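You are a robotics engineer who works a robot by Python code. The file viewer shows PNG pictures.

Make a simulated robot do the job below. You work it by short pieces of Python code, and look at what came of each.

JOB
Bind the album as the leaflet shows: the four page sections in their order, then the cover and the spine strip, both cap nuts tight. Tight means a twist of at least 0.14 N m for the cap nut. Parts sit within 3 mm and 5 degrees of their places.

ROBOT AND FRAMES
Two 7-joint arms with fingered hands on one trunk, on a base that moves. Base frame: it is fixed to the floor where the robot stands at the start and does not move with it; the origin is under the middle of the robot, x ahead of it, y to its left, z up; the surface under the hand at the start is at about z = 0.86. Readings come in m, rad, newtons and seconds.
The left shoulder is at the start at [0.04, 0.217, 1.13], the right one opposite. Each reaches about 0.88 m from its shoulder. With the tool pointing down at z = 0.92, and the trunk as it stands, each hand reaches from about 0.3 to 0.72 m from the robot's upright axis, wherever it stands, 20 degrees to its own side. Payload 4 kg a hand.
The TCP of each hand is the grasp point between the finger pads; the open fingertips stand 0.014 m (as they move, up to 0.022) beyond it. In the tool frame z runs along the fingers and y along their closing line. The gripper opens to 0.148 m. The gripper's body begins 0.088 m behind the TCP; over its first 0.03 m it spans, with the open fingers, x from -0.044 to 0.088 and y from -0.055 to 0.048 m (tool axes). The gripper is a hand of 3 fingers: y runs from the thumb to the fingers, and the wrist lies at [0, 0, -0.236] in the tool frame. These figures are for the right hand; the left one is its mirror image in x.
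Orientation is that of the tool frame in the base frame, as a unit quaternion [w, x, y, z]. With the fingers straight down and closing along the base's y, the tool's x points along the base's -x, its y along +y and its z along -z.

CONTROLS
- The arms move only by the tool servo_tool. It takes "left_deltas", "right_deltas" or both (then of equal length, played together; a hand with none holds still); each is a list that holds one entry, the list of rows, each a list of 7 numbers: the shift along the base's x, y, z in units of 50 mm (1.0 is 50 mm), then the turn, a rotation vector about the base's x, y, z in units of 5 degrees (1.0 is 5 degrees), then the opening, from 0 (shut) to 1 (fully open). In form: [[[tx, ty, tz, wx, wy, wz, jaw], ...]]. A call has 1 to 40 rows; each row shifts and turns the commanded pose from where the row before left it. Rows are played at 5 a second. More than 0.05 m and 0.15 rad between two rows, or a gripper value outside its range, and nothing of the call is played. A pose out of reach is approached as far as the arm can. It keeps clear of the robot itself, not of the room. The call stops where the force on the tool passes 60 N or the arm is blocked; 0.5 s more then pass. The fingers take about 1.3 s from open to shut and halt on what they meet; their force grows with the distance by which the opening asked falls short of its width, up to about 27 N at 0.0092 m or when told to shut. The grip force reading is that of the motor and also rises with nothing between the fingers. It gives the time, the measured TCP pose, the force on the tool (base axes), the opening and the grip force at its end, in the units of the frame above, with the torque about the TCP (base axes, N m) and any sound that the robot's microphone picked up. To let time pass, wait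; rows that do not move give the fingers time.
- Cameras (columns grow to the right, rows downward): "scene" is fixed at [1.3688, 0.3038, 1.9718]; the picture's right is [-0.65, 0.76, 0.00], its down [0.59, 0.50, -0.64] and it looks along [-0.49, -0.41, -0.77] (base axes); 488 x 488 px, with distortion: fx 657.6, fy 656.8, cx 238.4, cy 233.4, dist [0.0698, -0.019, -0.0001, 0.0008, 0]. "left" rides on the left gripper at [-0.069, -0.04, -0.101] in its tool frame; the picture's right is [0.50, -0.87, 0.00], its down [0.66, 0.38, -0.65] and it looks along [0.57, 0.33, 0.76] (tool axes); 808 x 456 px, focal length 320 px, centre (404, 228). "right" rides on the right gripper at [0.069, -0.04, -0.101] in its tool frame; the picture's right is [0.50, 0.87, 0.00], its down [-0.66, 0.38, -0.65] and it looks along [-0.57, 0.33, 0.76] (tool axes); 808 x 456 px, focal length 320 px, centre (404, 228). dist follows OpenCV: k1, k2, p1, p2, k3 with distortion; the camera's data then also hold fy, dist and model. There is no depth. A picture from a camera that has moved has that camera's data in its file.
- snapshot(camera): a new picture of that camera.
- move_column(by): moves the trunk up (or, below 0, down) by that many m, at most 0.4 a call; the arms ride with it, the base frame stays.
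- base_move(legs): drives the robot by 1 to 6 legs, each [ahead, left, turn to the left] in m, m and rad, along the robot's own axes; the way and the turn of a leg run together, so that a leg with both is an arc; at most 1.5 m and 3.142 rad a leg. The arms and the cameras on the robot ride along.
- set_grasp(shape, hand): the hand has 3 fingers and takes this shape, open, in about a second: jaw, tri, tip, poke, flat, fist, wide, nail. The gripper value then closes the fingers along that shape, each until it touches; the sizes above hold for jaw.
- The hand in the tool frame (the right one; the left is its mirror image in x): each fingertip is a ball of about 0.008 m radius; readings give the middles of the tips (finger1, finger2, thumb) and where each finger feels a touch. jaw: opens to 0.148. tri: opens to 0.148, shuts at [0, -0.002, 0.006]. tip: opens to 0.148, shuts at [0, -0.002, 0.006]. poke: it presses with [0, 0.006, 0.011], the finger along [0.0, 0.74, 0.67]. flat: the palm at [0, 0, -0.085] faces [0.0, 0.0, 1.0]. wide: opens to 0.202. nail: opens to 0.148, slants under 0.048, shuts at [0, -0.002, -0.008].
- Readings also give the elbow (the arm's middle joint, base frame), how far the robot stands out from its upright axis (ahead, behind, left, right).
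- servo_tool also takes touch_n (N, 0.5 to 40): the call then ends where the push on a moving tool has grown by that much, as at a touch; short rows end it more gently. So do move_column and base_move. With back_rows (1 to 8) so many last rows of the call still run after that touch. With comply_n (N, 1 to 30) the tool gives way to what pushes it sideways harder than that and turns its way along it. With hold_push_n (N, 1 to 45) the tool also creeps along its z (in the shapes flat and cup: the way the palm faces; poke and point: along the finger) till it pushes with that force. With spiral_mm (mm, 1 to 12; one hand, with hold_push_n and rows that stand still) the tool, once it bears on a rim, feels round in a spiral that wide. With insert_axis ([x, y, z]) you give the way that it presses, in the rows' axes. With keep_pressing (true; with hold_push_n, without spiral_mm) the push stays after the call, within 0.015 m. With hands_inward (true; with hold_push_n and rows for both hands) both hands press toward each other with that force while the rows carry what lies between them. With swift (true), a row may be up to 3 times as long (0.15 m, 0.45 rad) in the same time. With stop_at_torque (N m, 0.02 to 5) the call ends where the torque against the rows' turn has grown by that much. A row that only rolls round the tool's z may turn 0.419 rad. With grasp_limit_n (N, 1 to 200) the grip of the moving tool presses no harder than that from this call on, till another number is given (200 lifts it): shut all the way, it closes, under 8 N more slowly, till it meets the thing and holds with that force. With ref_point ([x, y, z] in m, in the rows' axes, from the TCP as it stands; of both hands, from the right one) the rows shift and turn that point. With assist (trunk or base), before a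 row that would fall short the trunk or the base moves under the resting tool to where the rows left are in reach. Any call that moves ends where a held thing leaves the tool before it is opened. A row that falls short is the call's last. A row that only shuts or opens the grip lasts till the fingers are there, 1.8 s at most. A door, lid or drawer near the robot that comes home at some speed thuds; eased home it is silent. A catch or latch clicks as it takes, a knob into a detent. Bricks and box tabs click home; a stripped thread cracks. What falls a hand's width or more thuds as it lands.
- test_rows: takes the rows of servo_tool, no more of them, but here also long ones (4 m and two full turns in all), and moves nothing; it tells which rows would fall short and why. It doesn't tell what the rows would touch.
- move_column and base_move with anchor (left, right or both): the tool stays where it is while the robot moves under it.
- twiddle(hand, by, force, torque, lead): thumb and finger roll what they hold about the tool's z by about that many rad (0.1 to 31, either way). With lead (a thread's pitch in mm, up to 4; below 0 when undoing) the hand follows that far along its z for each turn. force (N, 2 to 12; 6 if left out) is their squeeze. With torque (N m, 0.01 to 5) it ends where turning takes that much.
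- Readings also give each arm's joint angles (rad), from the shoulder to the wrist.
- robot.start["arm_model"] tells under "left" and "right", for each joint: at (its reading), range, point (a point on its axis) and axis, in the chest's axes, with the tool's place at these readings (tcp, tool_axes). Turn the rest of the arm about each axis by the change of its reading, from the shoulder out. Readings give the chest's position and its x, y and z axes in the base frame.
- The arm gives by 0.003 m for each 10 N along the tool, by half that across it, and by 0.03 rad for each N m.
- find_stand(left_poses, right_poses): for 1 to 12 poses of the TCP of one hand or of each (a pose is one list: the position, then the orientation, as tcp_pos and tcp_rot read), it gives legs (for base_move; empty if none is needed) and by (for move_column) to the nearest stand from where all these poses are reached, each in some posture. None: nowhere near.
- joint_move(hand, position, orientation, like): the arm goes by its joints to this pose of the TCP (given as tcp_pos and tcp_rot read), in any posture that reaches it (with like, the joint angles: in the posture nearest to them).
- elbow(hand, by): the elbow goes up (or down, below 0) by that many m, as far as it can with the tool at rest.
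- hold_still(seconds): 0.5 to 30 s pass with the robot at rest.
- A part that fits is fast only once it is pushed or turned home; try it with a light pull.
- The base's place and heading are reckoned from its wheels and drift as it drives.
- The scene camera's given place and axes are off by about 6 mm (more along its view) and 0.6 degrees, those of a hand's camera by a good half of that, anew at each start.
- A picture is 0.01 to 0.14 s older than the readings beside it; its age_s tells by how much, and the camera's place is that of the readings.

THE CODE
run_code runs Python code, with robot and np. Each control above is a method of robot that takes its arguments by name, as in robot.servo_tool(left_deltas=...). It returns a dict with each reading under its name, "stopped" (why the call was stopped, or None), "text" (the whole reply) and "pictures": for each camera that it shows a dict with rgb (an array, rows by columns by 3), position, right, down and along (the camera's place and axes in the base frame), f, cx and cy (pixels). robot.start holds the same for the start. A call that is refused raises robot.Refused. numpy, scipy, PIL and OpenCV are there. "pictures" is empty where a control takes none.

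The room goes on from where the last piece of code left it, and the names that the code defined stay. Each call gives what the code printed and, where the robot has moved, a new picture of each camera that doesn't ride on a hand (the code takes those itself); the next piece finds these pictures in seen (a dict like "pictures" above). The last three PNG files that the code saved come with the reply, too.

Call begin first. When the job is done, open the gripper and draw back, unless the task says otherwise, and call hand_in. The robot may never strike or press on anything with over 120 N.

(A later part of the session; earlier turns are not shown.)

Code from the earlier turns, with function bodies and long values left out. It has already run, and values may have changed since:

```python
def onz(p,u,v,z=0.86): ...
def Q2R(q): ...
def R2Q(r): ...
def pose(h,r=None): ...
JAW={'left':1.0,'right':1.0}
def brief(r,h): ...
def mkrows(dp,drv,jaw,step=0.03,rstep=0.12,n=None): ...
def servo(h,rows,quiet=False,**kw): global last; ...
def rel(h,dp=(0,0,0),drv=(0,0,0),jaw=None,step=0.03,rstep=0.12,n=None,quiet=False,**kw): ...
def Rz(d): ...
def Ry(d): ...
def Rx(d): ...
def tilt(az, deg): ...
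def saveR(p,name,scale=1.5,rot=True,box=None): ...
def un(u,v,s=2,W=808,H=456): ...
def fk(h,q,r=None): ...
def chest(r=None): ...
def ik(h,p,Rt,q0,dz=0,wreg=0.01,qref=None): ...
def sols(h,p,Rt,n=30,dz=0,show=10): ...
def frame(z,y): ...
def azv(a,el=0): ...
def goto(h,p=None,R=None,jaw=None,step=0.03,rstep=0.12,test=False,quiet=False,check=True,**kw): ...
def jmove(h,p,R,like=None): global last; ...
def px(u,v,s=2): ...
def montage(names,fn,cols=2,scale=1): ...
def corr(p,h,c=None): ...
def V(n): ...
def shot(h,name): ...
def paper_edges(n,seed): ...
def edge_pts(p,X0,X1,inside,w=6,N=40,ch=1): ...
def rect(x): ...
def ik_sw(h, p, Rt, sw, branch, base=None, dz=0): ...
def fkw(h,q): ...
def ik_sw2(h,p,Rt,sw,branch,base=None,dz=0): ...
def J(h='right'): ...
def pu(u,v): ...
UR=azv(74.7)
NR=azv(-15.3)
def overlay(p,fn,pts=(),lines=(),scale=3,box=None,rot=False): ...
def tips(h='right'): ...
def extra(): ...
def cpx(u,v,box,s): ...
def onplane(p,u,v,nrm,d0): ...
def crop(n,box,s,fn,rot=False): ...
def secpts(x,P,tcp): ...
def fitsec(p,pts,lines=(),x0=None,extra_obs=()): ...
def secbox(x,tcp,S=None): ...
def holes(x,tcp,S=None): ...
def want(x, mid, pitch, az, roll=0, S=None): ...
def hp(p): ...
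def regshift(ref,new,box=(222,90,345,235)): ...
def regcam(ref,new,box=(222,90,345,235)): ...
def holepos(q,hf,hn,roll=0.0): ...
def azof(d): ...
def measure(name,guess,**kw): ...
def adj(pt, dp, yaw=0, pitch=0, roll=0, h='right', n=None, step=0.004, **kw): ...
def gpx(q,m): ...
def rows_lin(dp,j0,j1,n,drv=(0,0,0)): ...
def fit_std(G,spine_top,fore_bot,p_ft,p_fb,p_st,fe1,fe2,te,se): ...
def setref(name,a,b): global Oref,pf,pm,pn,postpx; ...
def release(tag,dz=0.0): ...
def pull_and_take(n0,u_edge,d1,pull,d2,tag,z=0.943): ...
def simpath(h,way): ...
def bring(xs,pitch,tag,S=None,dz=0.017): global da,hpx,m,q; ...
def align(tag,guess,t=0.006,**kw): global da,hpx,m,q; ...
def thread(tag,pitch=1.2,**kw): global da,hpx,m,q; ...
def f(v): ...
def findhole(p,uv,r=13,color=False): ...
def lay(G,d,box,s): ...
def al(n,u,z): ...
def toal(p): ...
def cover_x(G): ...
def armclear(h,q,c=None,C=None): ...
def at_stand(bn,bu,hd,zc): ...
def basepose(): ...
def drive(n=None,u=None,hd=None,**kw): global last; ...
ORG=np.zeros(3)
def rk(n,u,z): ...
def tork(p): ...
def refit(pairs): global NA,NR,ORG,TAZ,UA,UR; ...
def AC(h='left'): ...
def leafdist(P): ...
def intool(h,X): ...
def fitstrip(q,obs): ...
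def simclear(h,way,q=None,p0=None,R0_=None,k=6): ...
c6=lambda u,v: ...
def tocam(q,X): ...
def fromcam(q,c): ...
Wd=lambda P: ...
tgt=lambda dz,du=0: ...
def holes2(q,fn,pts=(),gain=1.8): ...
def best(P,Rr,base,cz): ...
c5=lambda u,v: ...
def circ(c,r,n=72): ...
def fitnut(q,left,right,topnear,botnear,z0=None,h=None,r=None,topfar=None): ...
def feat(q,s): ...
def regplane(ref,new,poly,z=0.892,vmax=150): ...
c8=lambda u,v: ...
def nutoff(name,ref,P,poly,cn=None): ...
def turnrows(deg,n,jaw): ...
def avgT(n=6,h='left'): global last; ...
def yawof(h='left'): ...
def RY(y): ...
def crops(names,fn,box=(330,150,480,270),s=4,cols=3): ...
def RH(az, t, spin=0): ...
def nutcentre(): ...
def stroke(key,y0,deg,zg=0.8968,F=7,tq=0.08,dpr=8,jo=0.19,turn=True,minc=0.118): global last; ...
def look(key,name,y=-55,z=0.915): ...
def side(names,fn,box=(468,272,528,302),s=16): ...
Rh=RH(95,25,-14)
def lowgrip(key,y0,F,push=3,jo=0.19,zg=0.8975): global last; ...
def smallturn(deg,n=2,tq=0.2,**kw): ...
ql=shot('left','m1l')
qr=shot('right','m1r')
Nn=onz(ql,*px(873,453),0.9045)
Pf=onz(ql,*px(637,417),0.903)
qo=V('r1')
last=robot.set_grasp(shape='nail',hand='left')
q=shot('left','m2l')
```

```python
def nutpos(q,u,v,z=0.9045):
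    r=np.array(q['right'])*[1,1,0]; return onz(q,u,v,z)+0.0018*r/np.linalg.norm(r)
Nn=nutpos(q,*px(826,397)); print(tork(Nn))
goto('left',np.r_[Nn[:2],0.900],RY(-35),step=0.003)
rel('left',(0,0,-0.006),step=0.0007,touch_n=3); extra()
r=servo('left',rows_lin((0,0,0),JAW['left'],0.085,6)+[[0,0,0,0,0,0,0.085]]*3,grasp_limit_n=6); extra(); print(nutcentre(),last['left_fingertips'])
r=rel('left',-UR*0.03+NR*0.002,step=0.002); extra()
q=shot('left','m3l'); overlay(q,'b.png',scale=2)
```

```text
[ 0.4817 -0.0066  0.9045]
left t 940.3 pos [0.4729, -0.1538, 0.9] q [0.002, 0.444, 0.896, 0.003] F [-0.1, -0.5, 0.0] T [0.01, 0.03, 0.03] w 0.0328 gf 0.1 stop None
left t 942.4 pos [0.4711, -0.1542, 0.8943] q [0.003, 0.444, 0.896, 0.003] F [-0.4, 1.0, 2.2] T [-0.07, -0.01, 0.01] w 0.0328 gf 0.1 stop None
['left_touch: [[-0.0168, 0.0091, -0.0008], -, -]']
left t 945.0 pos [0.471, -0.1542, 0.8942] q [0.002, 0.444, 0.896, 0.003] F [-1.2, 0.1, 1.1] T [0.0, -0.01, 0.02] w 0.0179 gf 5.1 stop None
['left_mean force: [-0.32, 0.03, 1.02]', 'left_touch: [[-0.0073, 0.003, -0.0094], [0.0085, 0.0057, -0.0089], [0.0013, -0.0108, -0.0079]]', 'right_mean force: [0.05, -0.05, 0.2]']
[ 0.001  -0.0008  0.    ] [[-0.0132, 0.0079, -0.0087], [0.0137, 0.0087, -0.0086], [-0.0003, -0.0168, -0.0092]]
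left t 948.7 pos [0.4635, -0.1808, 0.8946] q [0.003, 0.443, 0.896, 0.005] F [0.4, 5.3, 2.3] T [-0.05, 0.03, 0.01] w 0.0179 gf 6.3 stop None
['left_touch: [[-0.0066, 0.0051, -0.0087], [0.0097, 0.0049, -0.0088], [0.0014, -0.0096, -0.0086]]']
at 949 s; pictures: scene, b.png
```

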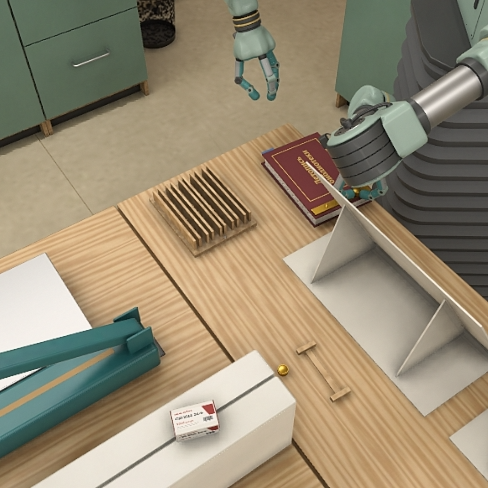

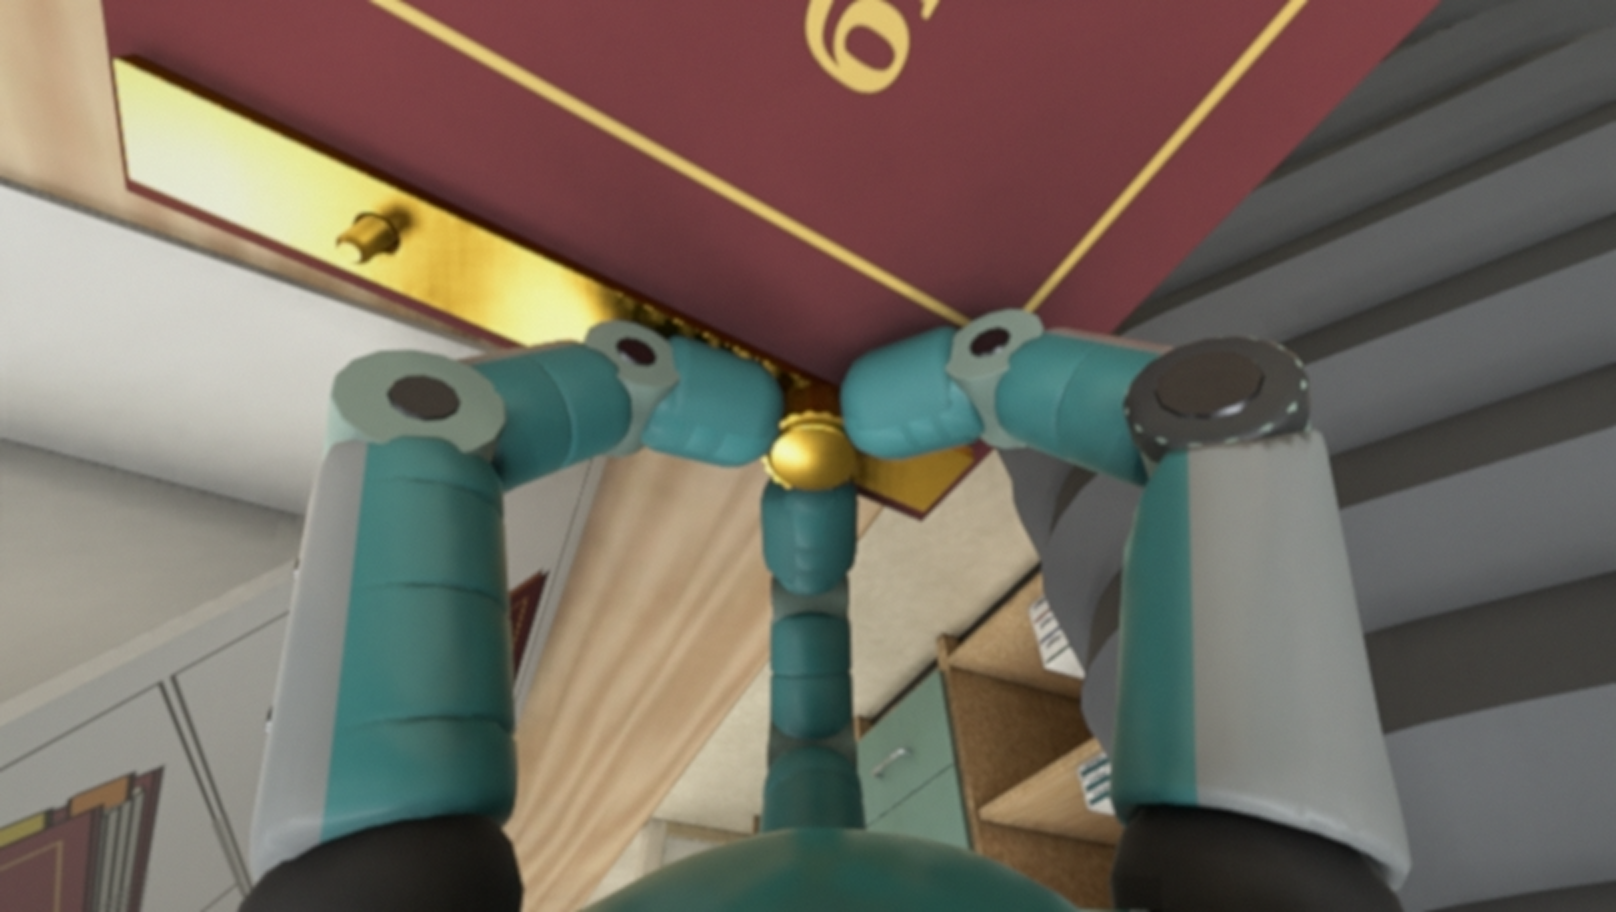

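```python
print('az',azof((onz(q,*px(351,250),0.903)-onz(q,*px(812,452),0.9045))*[1,1,0])-TAZ)
r=rel('left',-UR*0.042+NR*0.004,step=0.002); extra(); AC()
q=shot('left','m4l'); overlay(q,'b.png',scale=2)
```

```text
az -4.189496605059002
left t 953.4 pos [0.454, -0.2242, 0.8942] q [0.004, 0.443, 0.897, 0.002] F [0.8, 4.2, 3.4] T [-0.05, 0.06, 0.02] w 0.0181 gf 6.2 stop None
['left_touch: [[-0.0067, 0.0045, -0.01], [0.0091, 0.0061, -0.009], [0.0024, -0.0106, -0.0057]]']
clear [0.127 0.11  0.088] tcp [ 0.4861 -0.0775  0.8942] [1.358, 0.546, -2.131, 2.215, -2.564, 1.408, -0.12] elbow [0.6583 0.0999 1.2547]
at 953 s; pictures: scene, b.png
```

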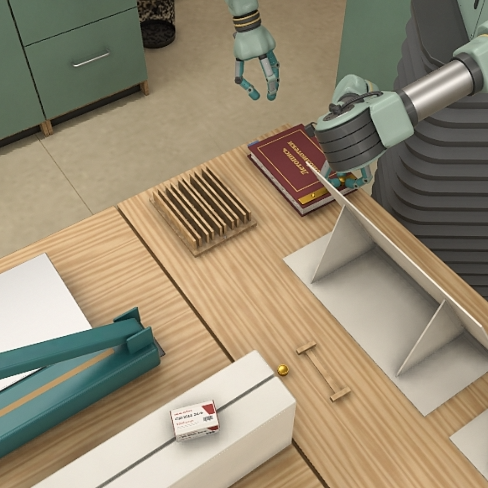

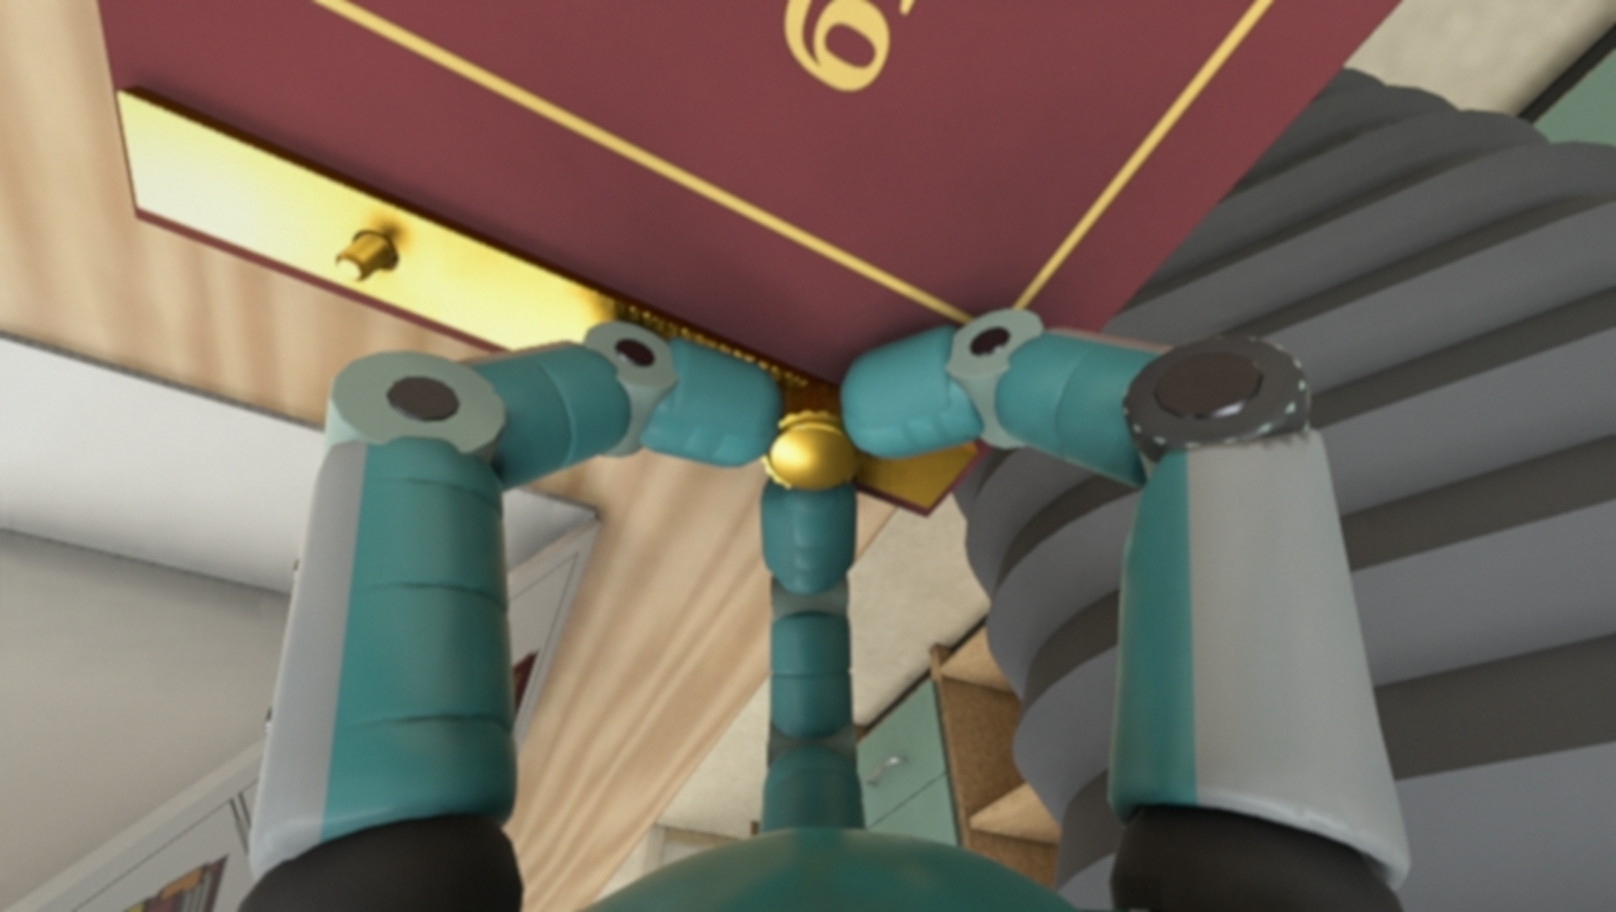

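```python
servo('left',rows_lin((0,0,0),0.085,0.22,5)+[[0,0,0,0,0,0,0.22]],quiet=True)
rel('left',(0,0,0.03),step=0.006,quiet=True)
goto('left',rk(0.52,-0.06,0.97),RY(-10),step=0.015); AC()
ql=shot('left','m5l')
Rf=tilt(TAZ+3,25)*RY(33)
rel('right',jaw=0.9,n=1,grasp_limit_n=200,quiet=True); rel('right',n=2,quiet=True); f1=np.array(last['right_fingertips'][0]); print(last['right_fingertips'])
print([tork(ORG+Rf.apply(t)) for t in last['right_fingertips']],tork(ORG+Rf.apply([0.069,-0.04,-0.101])))
def fgo(P,**kw): return goto('right',np.array(P)-Rf.apply(f1),Rf,**kw)
simpath('right',[(rk(0.41,-0.30,0.97)-Rf.apply(f1),Rf),(rk(0.42,-0.19,0.87)-Rf.apply(f1),Rf),(rk(0.48,-0.19,0.87)-Rf.apply(f1),Rf)])
fgo(rk(0.41,-0.30,0.97),step=0.02)
fgo(rk(0.415,-0.22,0.92),step=0.015)
qr=shot('right','m5r'); overlay(qr,'a.png',scale=2); overlay(ql,'b.png',scale=2)
```

```text
left t 959.5 pos [0.4914, -0.2173, 0.9685] q [-0.002, 0.243, 0.97, -0.002] F [0.0, -0.1, 0.1] T [0.01, 0.0, 0.02] w 0.0326 gf 0.1 stop None
clear [0.169 0.146 0.078] tcp [ 0.5195 -0.0593  0.9685] [1.466, 0.726, -1.976, 2.33, -2.421, 1.534, 0.096] elbow [0.6687 0.1583 1.2937]
[[0.0636, 0.0363, 0.0054], [-0.0648, 0.0378, 0.0053], [0.0003, -0.0743, 0.0062]]
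[array([-0.064 , -0.0037, -0.0358]), array([0.0325, 0.0669, 0.0109]), array([ 0.0394, -0.0625,  0.01  ])] [-0.075  -0.0732  0.0747]
[ 1.36  0.56 -1.64  1.87 -2.12  1.32  1.17] err 0.000 [ 0.06 -0.57  1.27]
[ 1.32  0.57 -1.7   2.22 -2.73  1.51  1.7 ] err 0.000 [ 0.06 -0.57  1.25]
[ 1.37  0.37 -1.97  2.16 -2.84  1.39  2.02] err 0.002 [ 0.13 -0.55  1.26]
[ 1.55 -0.   -2.37  2.03 -2.84  1.11  2.61] err 0.026 [ 0.24 -0.49  1.31]
[ 1.55 -0.02 -2.36  1.95 -2.8   1.05  2.59] err 0.000 [ 0.25 -0.49  1.31]
[ 1.55 -0.05 -2.34  1.84 -2.69  0.96  2.53] err 0.000 [ 0.26 -0.48  1.31]
right t 964.5 pos [0.3769, -0.4271, 1.0034] q [0.199, -0.126, 0.968, -0.085] F [0.4, -0.1, 0.1] T [0.0, 0.05, -0.01] w 0.1323 gf 0.1 stop None
right t 966.4 pos [0.4031, -0.3558, 0.9564] q [0.199, -0.126, 0.968, -0.085] F [0.1, -0.5, 0.7] T [0.0, 0.02, 0.0] w 0.1323 gf 0.0 stop None
at 966 s; pictures: scene, a.png, b.png
```

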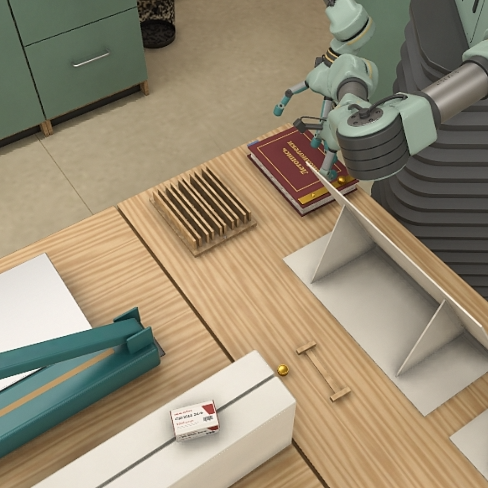

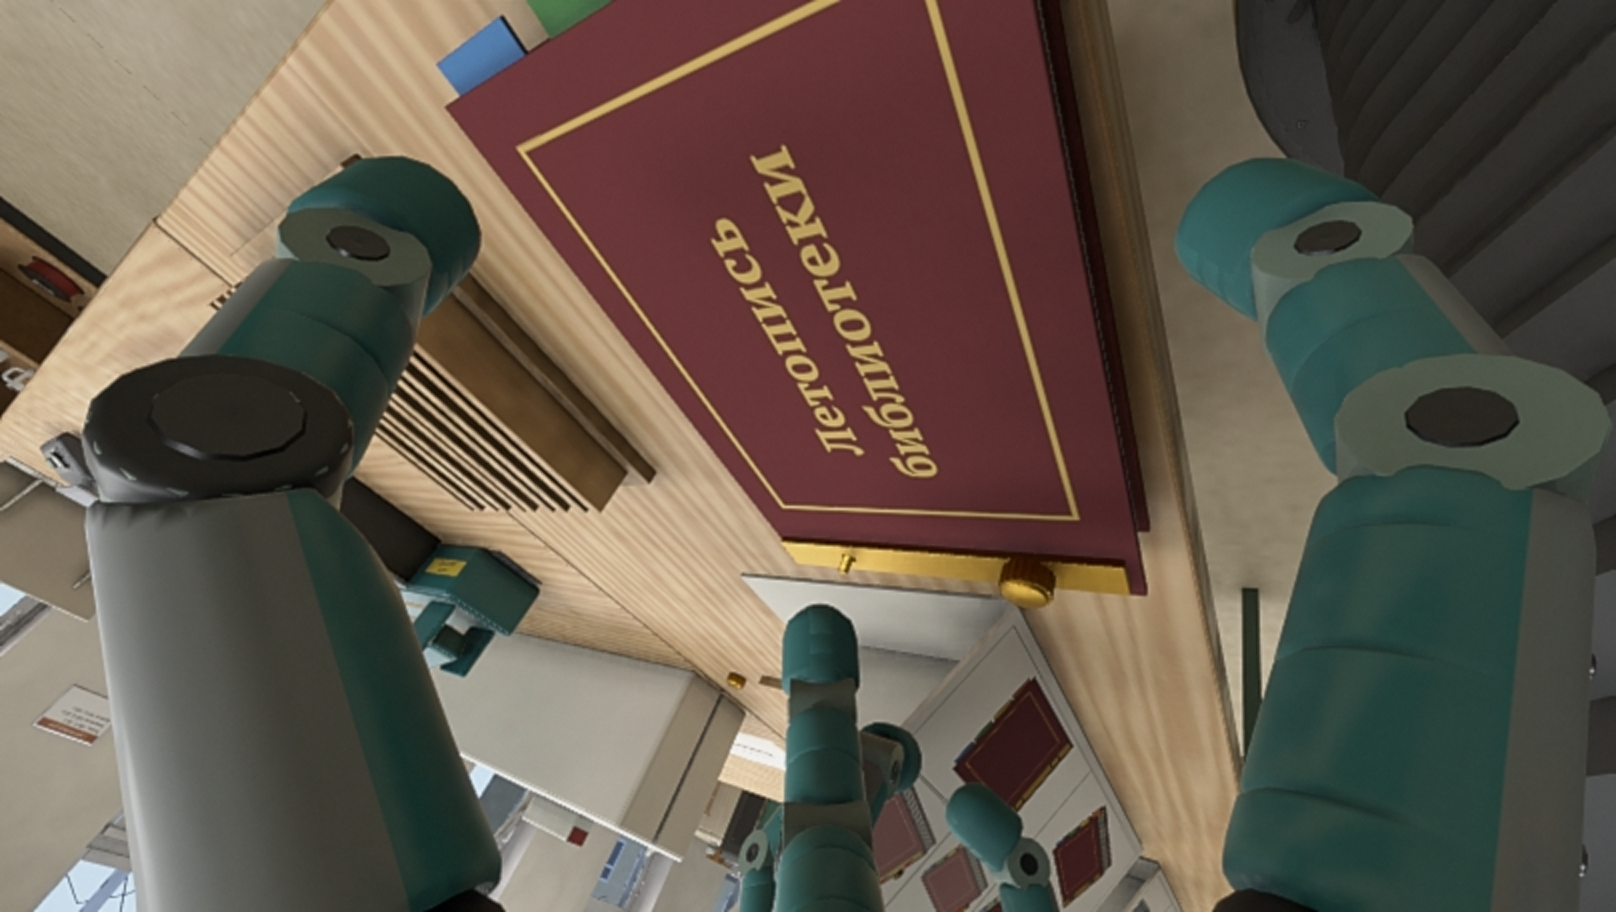

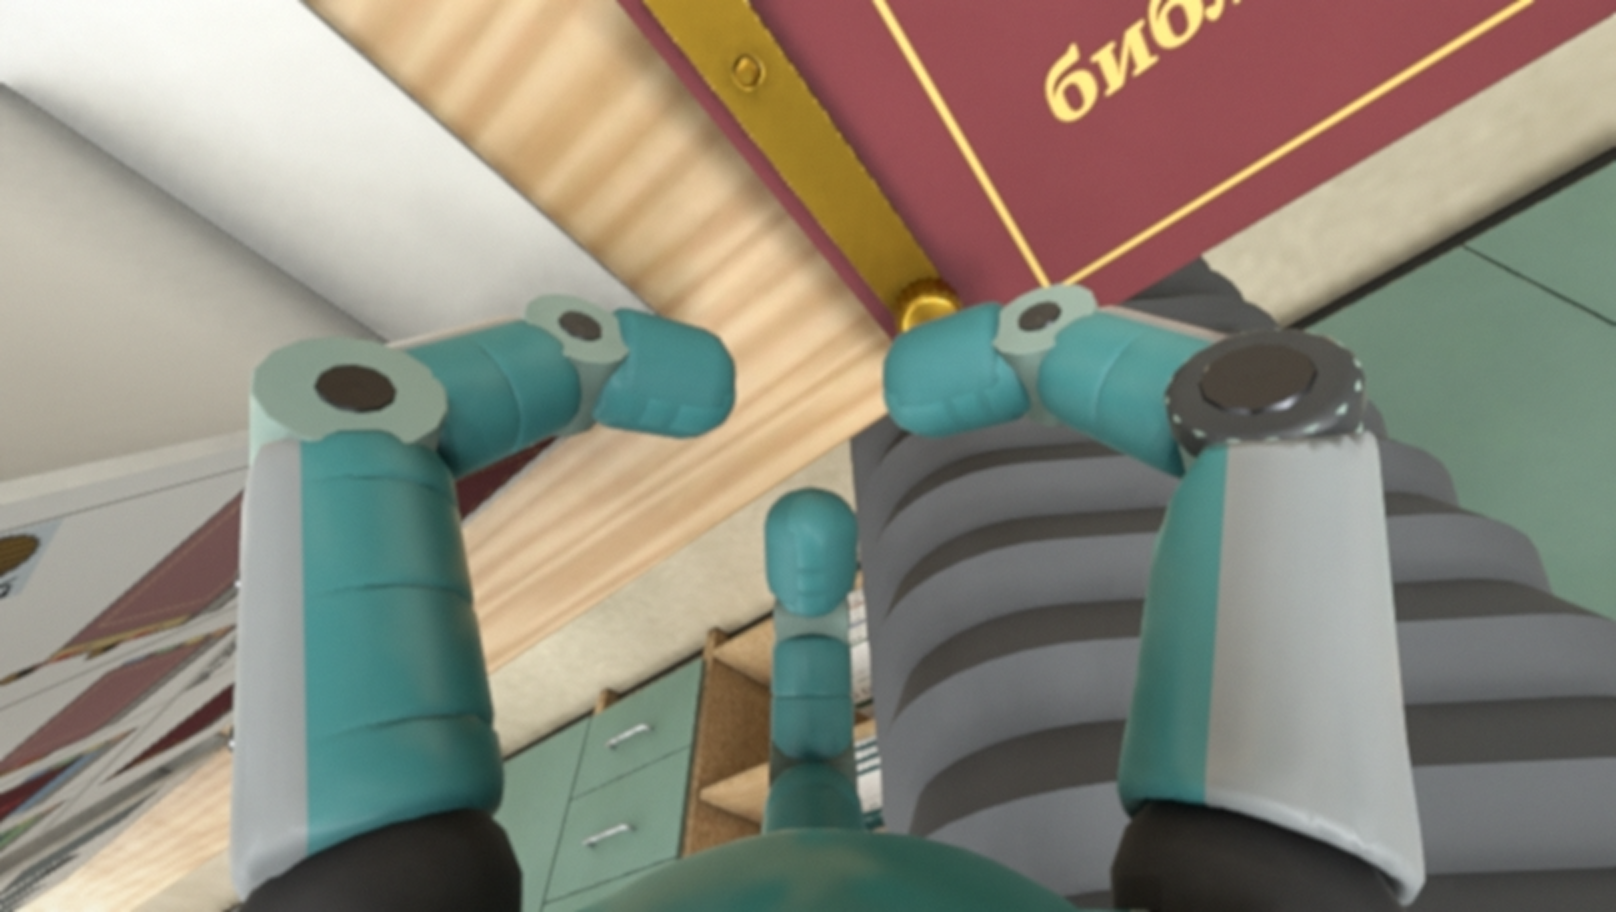

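```python
print('base bottom edge',tork(onz(qr,*px(1150,530),0.860)),tork(onz(qr,*px(1062,0),0.860)),'cover edge',tork(onz(qr,*px(1141,594),0.892)),tork(onz(qr,*px(1033,0),0.892)),'cover far corner',tork(onz(qr,*px(445,104),0.892)))
print('table edge',tork(onz(qr,*px(1090,0),0.86)),tork(onz(qr,*px(1190,540),0.86)))
print('nut',tork(nutpos(ql,*px(930,315))),'post',tork(nutpos(ql,*px(748,72),0.903))); J('right')
for az in (3,20,35):
    R_=tilt(TAZ+az,24)*RY(az+30); print(az); goto('right',rk(0.425,-0.195,0.872)-R_.apply(f1),R_,test=True)
```

```text
base bottom edge [ 0.4482 -0.0604  0.86  ] [ 0.4407 -0.2501  0.86  ] cover edge [ 0.4485 -0.0653  0.892 ] [ 0.4389 -0.26    0.892 ] cover far corner [ 0.59   -0.2968  0.892 ]
table edge [ 0.4356 -0.248   0.86  ] [ 0.4352 -0.0545  0.86  ]
nut [ 0.4868 -0.0774  0.9045] post [ 0.5654 -0.0799  0.903 ]
[1.368, 0.305, -1.951, 2.192, -2.878, 1.492, 2.047] [0.144, -0.5417, 1.2492] tips [[0.0636, 0.0363, 0.0054], [-0.0648, 0.0378, 0.0053], [0.0003, -0.0743, 0.0062]]
3
every row is in reach
right fingertips at the last pose, as now bent (base frame): [[0.359, -0.317, 0.871], [0.473, -0.281, 0.916], [0.441, -0.406, 0.916]]
20
every row is in reach
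right fingertips at the last pose, as now bent (base frame): [[0.359, -0.317, 0.87], [0.457, -0.249, 0.916], [0.463, -0.378, 0.916]]
35
every row is in reach
right fingertips at the last pose, as now bent (base frame): [[0.359, -0.317, 0.871], [0.436, -0.226, 0.916], [0.475, -0.349, 0.916]]
at 966 s; pictures: scene
```

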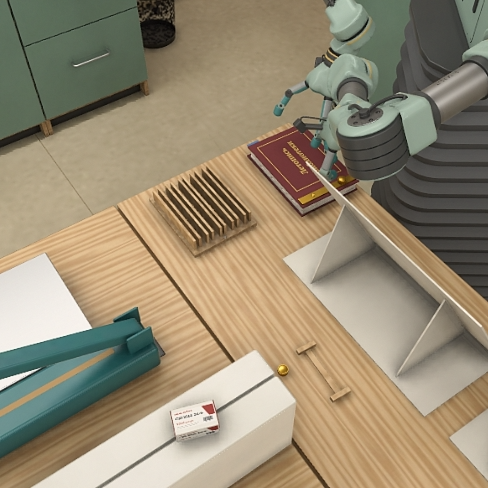

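```python
goto('left',rk(0.585,-0.085,0.99),RY(-5),step=0.02); AC()
Rf=tilt(TAZ+12,24)*RY(42)
fgo(rk(0.418,-0.215,0.90),step=0.008)
fgo(rk(0.422,-0.215,0.8715),step=0.005,touch_n=4); print(tork(tips('right')[0])); J('right')
r=rel('right',NR*0.022,step=0.002,touch_n=3); extra(); print(tork(tips('right')[0]))
qr=shot('right','m6r'); overlay(qr,'a.png',scale=2)
```

```text
left t 967.7 pos [0.5457, -0.2611, 0.9906] q [0.001, 0.198, 0.98, 0.001] F [0.2, 0.8, 1.0] T [-0.03, 0.0, 0.0] w 0.0326 gf 0.1 stop None
clear [0.188 0.142 0.082] tcp [ 0.5847 -0.0842  0.9906] [1.546, 0.75, -1.911, 2.136, -2.234, 1.527, -0.07] elbow [0.6686 0.1683 1.3152]
right t 968.8 pos [0.4122, -0.3407, 0.9338] q [0.201, -0.205, 0.956, -0.064] F [0.5, -0.1, -1.4] T [0.02, -0.01, 0.01] w 0.1323 gf 0.1 stop None
right t 970.6 pos [0.4138, -0.3408, 0.9053] q [0.197, -0.206, 0.956, -0.065] F [-0.2, -0.6, -0.6] T [-0.02, 0.01, -0.01] w 0.1323 gf 0.0 stop None
[ 0.4208 -0.215   0.8706]
[1.272, 0.279, -1.984, 2.058, -2.864, 1.332, 1.906] [0.1498, -0.5299, 1.2115] tips [[0.0636, 0.0363, 0.0054], [-0.0648, 0.0378, 0.0053], [0.0003, -0.0743, 0.0062]]
right t 973.4 pos [0.4328, -0.3457, 0.9066] q [0.197, -0.205, 0.957, -0.066] F [-0.3, -0.2, 0.6] T [0.03, 0.05, 0.01] w 0.1321 gf 0.0 stop None
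['right_touch: [[0.0607, 0.0332, 0.0094], -, -]']
[ 0.4396 -0.2128  0.8708]
at 973 s; pictures: scene, a.png
```

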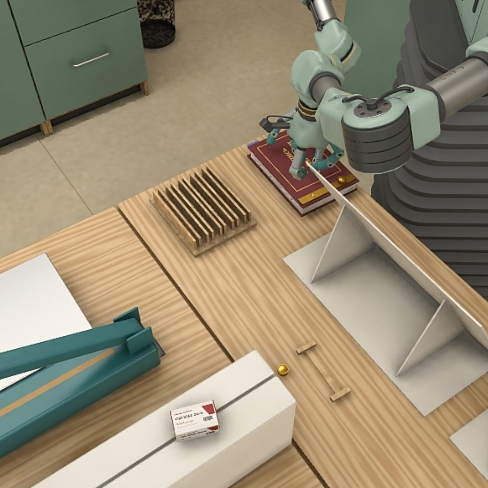

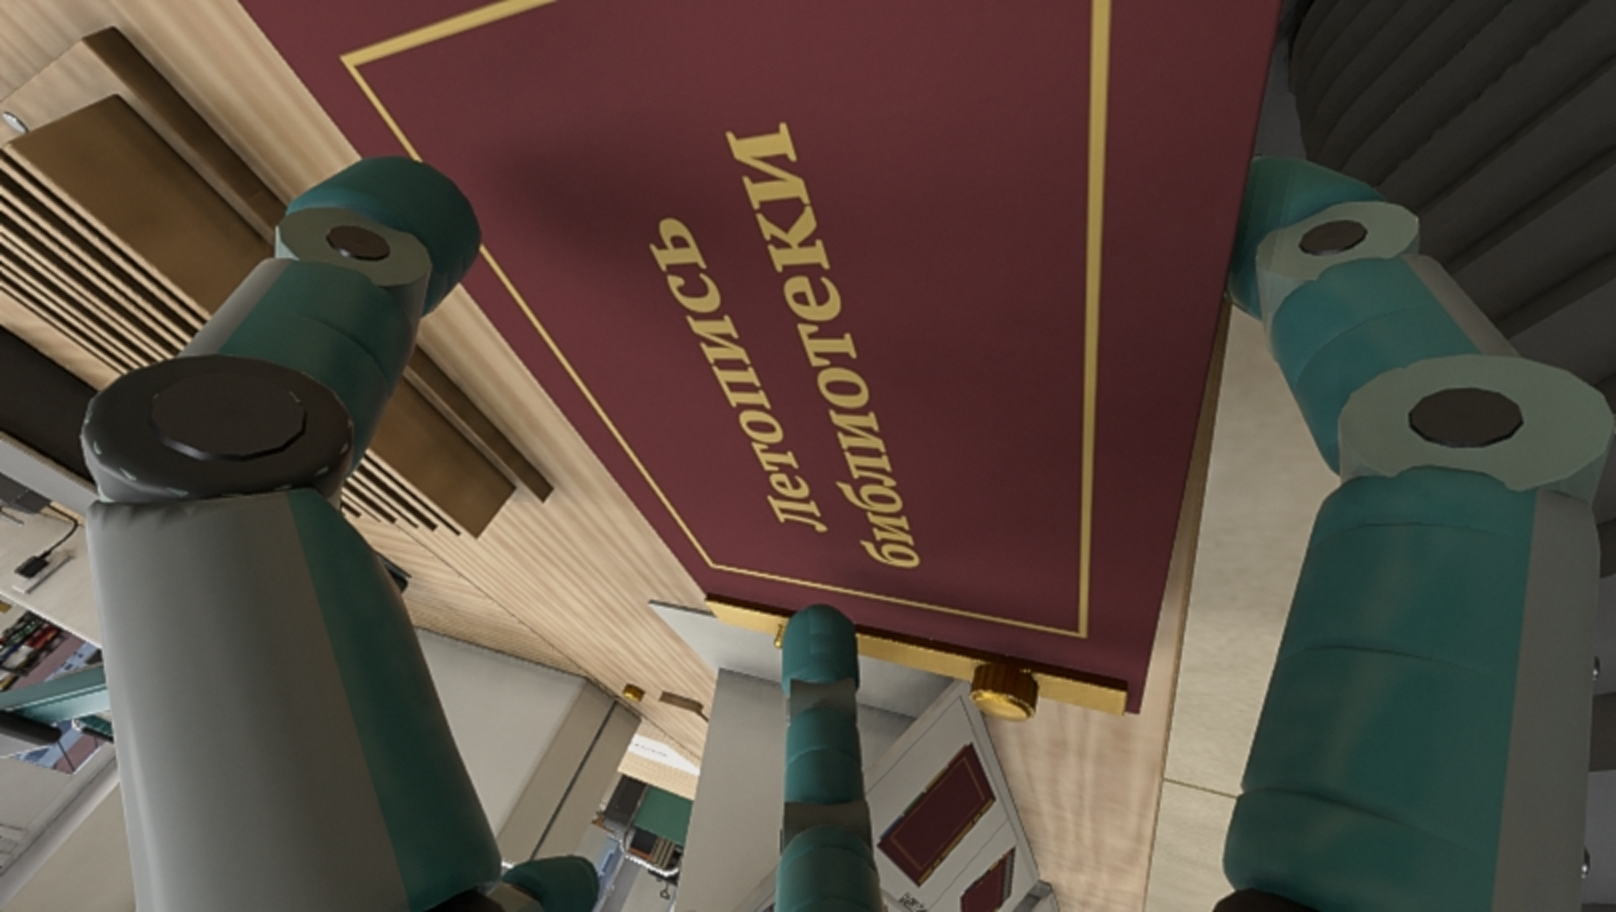

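```python
r=rel('right',NR*0.022,step=0.002,touch_n=12); extra(); print(tork(tips('right')[0]))
ql=shot('left','m7l'); qr=shot('right','m7r'); overlay(ql,'b.png',scale=2)
```

```text
right t 976.1 pos [0.4536, -0.3537, 0.9062] q [0.193, -0.205, 0.957, -0.064] F [-4.2, 0.0, 1.7] T [0.0, 0.17, 0.0] w 0.1338 gf 0.0 stop None
['right_touch: [[0.0607, 0.0343, 0.0095], -, -]']
[ 0.4614 -0.215   0.8712]
at 976 s; pictures: scene, b.png
```

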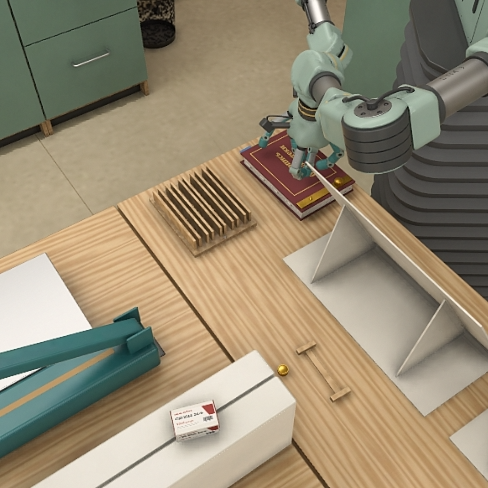

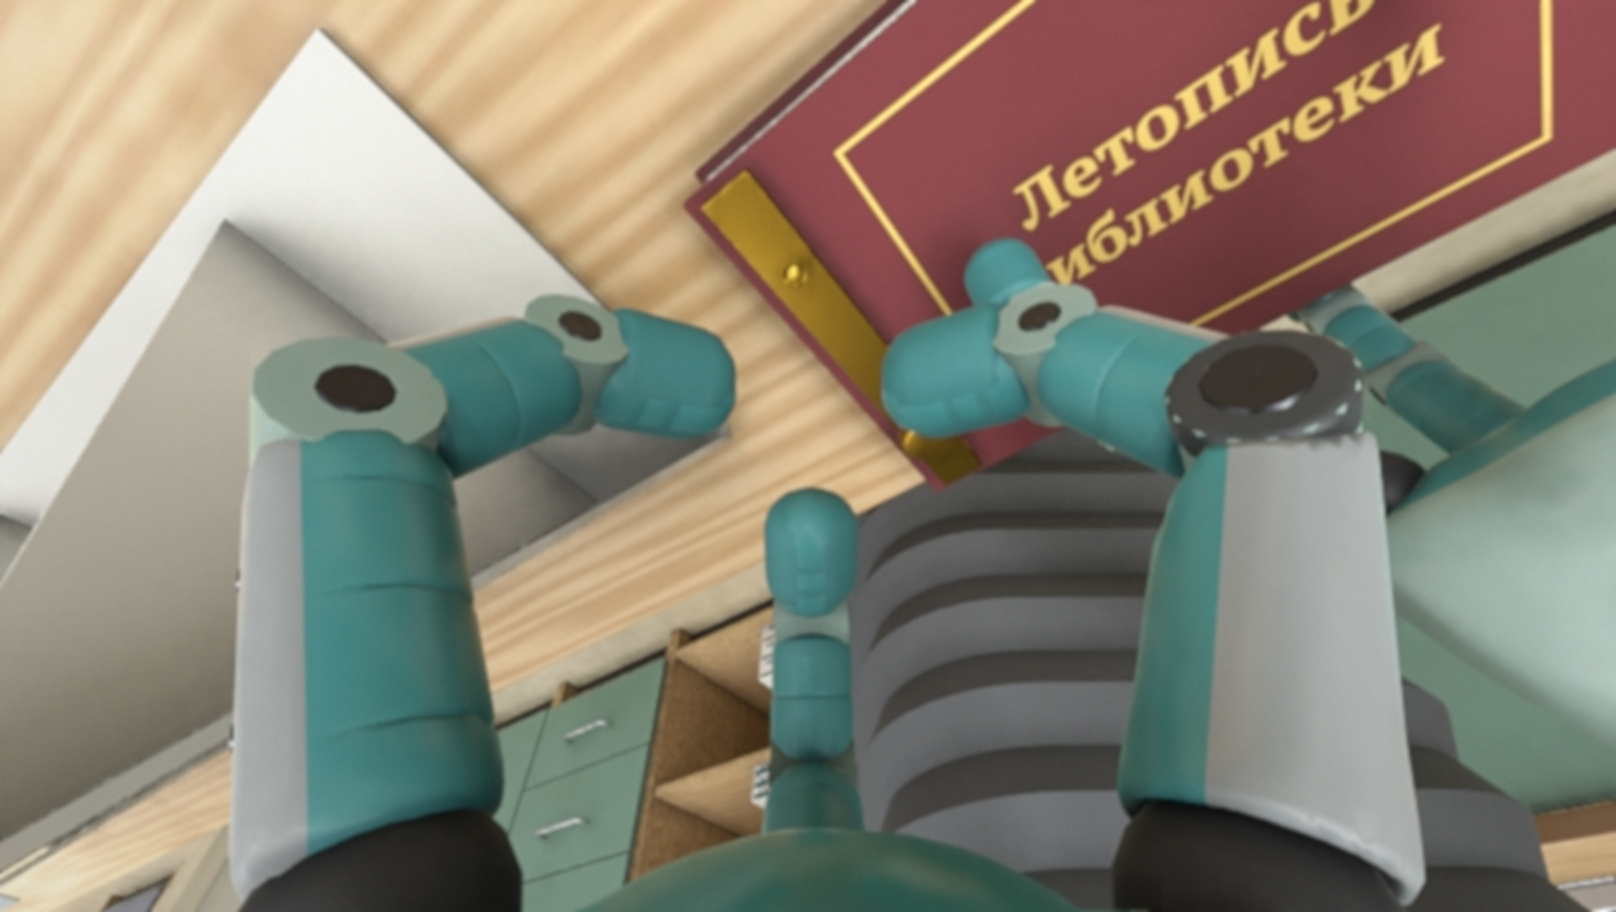

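```python
c1=onz(ql,*px(684,204),0.892);c2=onz(ql,*px(937,491),0.892); print(tork(c1),tork(c2),'az',azof(c1-c2)-TAZ,'post',tork(onz(ql,*px(792,275),0.903)))
rel('right',-NR*0.006,step=0.003,quiet=True)
fgo(rk(0.455,-0.200,0.8715),step=0.005,quiet=True)
r=rel('right',NR*0.027,step=0.002,touch_n=12); extra(); print(tork(tips('right')[0]))
ql=shot('left','m8l'); qr=shot('right','m8r'); overlay(ql,'b.png',scale=2)
```

```text
[ 0.6134 -0.0571  0.892 ] [ 0.4593 -0.0627  0.892 ] az 2.09073959367732 post [ 0.5797 -0.0736  0.903 ]
right t 981.6 pos [0.4753, -0.3476, 0.9041] q [0.196, -0.204, 0.957, -0.063] F [-2.6, 0.2, -1.7] T [0.01, 0.08, 0.02] w 0.1322 gf 0.0 stop None
['right_touch: [[0.0593, 0.0331, 0.0105], -, -]']
[ 0.4822 -0.2026  0.8695]
at 982 s; pictures: scene, b.png
```

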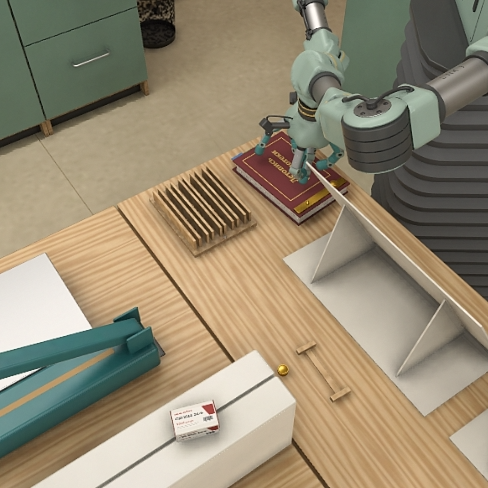

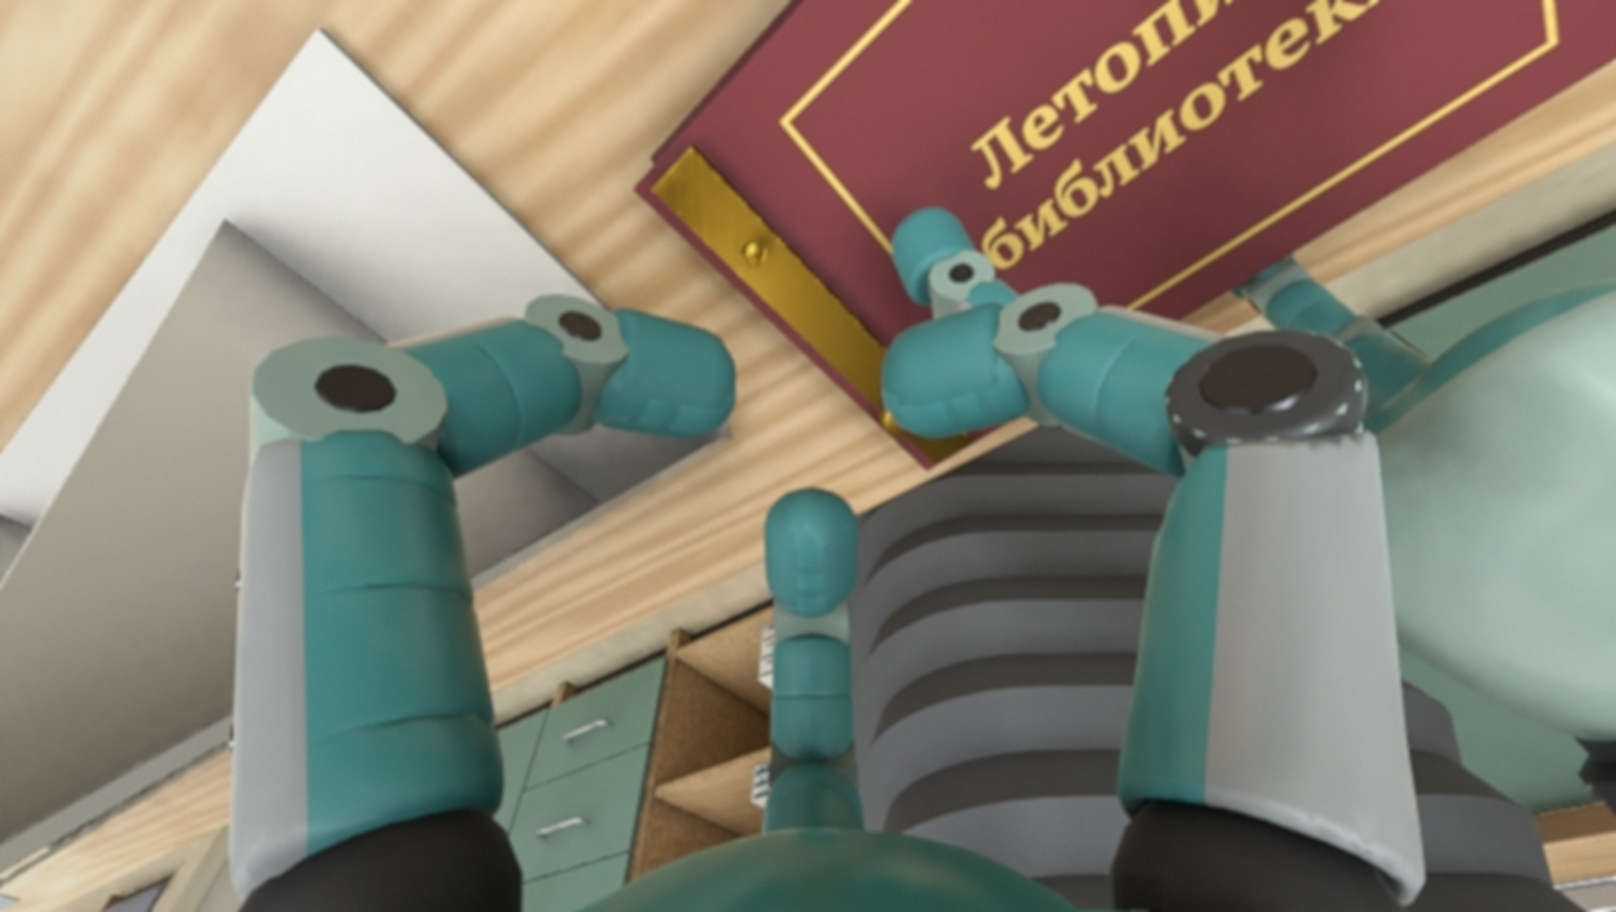

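```python
c1=onz(ql,*px(635,188),0.892);c2=onz(ql,*px(930,469),0.892); print(tork(c1),tork(c2),'az',azof(c1-c2)-TAZ,'post',tork(onz(ql,*px(753,253),0.903)))
az=azof(c1-c2); print('centre',tork((c1+c2)/2-azv(az+90)*0.1135))
rel('right',-NR*0.02,step=0.004,quiet=True); rel('right',np.array([0,0,0.06])-NR*0.005,step=0.01,quiet=True)
fgo(rk(0.44,-0.33,0.95),step=0.02)
qr=shot('right','m9r'); overlay(qr,'a.png',scale=2)
```

```text
[ 0.6256 -0.0483  0.892 ] [ 0.4726 -0.0662  0.892 ] az 6.705524529082465 post [ 0.5924 -0.068   0.903 ]
centre [ 0.5624 -0.17    0.892 ]
right t 987.1 pos [0.3966, -0.4555, 0.9857] q [0.197, -0.2, 0.958, -0.065] F [-1.0, -0.6, -0.7] T [0.01, -0.01, 0.0] w 0.1327 gf 0.1 stop None
at 987 s; pictures: scene, a.png
```

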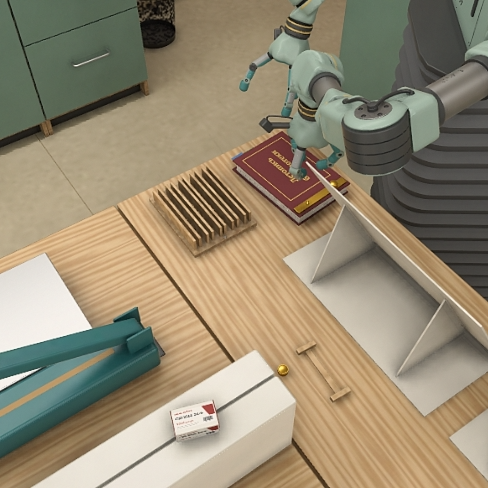

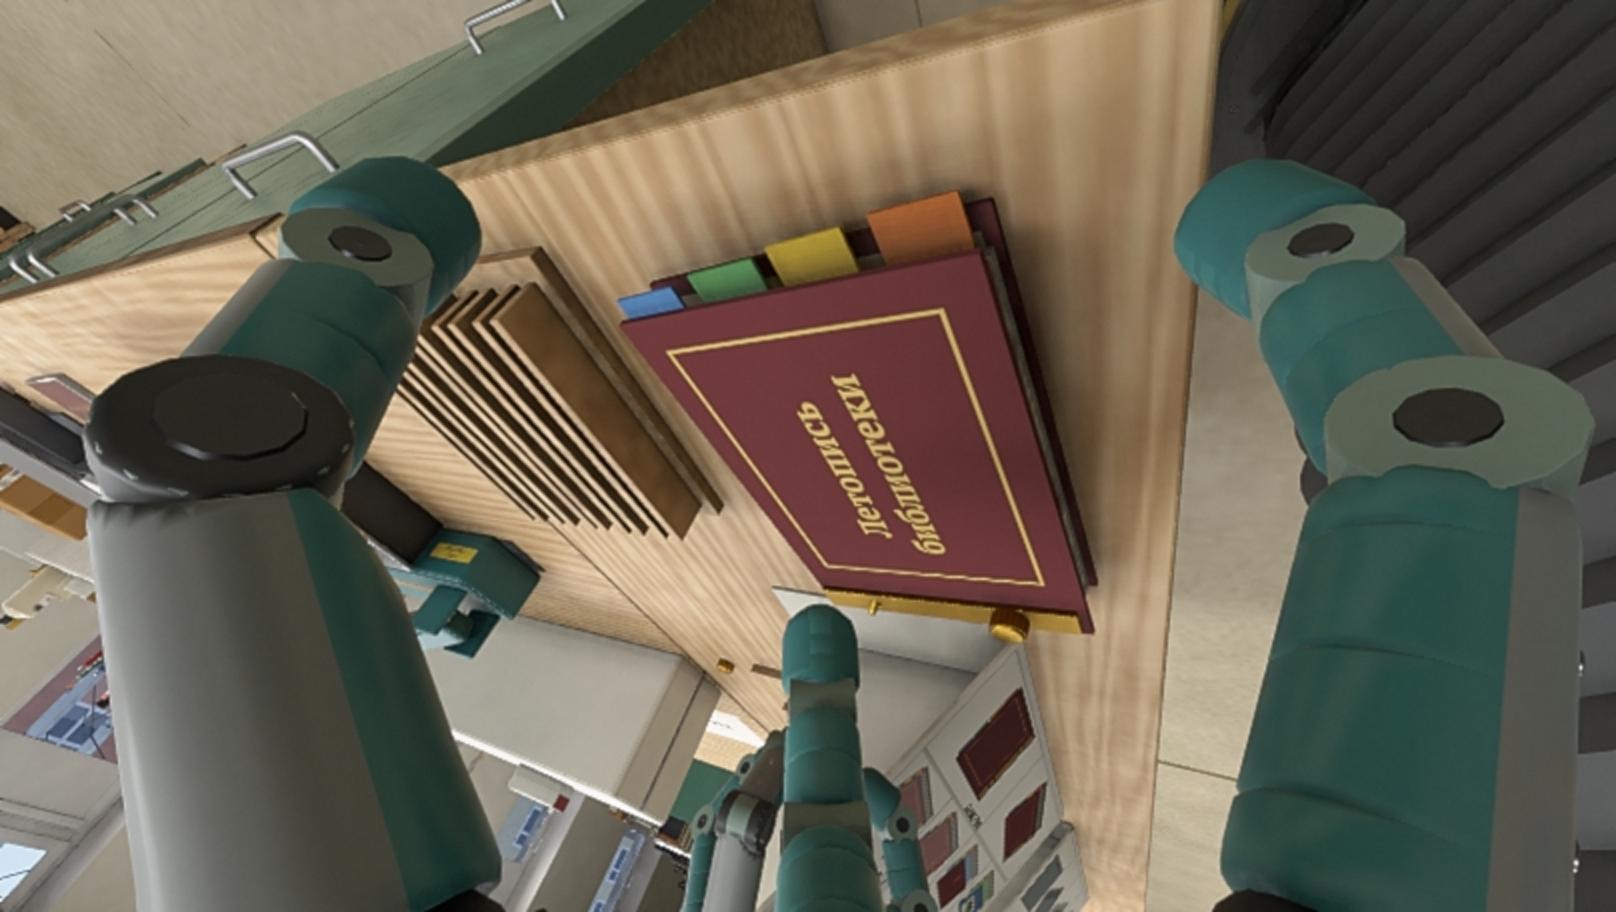

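```python
n2=rk(0.860,0.220,0.868)
last=robot.elbow(hand='left',by=0.04); AC()
simclear('left',[(rk(0.78,-0.09,0.98),RY(-15)),(rk(0.85,0.02,0.97),RY(-30)),(rk(0.86,0.22,0.95),RY(-30)),(rk(0.86,0.22,0.86),RY(-30))])
goto('left',rk(0.78,-0.09,0.98),RY(-15),step=0.025); AC()
goto('left',rk(0.85,0.02,0.97),RY(-30),step=0.025); AC()
goto('left',rk(0.86,0.22,0.95),RY(-30),step=0.025); AC()
q=shot('left','n2a'); overlay(q,'b.png',pts=[n2],scale=2)
```

```text
clear [0.222 0.148 0.082] tcp [ 0.5832 -0.085   0.9892] [1.691, 0.702, -2.105, 2.136, -2.129, 1.344, 0.028] elbow [0.6695 0.1502 1.3502]
[ 1.69  0.72 -2.12  1.79 -1.94  1.29 -0.44] err 0.000 elbow [0.6737 0.1612 1.3473] clear [0.222 0.125 0.088]
[ 1.64  0.67 -2.1   1.36 -1.77  1.31 -0.94] err 0.000 elbow [0.6744 0.1399 1.3341] clear [0.209 0.15  0.142]
[ 1.64  0.76 -2.12  1.3  -1.74  1.3  -1.23] err 0.000 elbow [0.6735 0.1739 1.3306] clear [0.206 0.159 0.149]
[ 1.62  0.83 -2.13  1.18 -1.69  1.3  -1.56] err 0.000 elbow [0.6708 0.1987 1.324 ] clear [0.199 0.166 0.18 ]
[ 1.62  1.02 -2.16  1.22 -1.69  1.27 -1.7 ] err 0.000 elbow [0.654  0.2675 1.3217] clear [0.197 0.158 0.185]
[ 1.6   1.17 -2.17  1.15 -1.65  1.25 -1.92] err 0.000 elbow [0.6321 0.3173 1.3147] clear [0.193 0.146 0.19 ]
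[ 1.45  1.11 -2.13  1.06 -1.56  1.14 -1.93] err 0.000 elbow [0.6381 0.3012 1.2897] clear [0.168 0.119 0.19 ]
[ 1.3   1.04 -2.09  0.93 -1.47  1.06 -1.98] err 0.000 elbow [0.6416 0.2816 1.2587] clear [0.137 0.09  0.192]
left t 990.3 pos [0.732, -0.3283, 0.9804] q [-0.003, 0.283, 0.959, 0.002] F [0.0, 0.5, -0.8] T [0.0, -0.01, 0.03] w 0.0326 gf 0.1 stop None
clear [0.211 0.152 0.142] tcp [ 0.7826 -0.0905  0.9804] [1.648, 0.672, -2.101, 1.365, -1.766, 1.312, -0.951] elbow [0.6715 0.1398 1.3378]
left t 992.1 pos [0.8301, -0.2421, 0.9729] q [0.002, 0.408, 0.913, -0.003] F [-0.2, -0.3, 0.9] T [0.02, -0.02, -0.02] w 0.0326 gf 0.2 stop None
clear [0.202 0.168 0.177] tcp [0.8493 0.0218 0.9729] [1.628, 0.852, -2.122, 1.218, -1.707, 1.295, -1.543] elbow [0.6653 0.2067 1.3294]
left t 994.8 pos [0.9, -0.0584, 0.9452] q [0.002, 0.407, 0.913, 0.001] F [0.8, -0.3, 0.4] T [0.02, -0.03, 0.01] w 0.0326 gf 0.2 stop None
clear [0.19  0.142 0.186] tcp [0.8589 0.2181 0.9452] [1.573, 1.178, -2.129, 1.166, -1.679, 1.241, -1.897] elbow [0.6281 0.3201 1.3152]
at 995 s; pictures: scene, b.png
```

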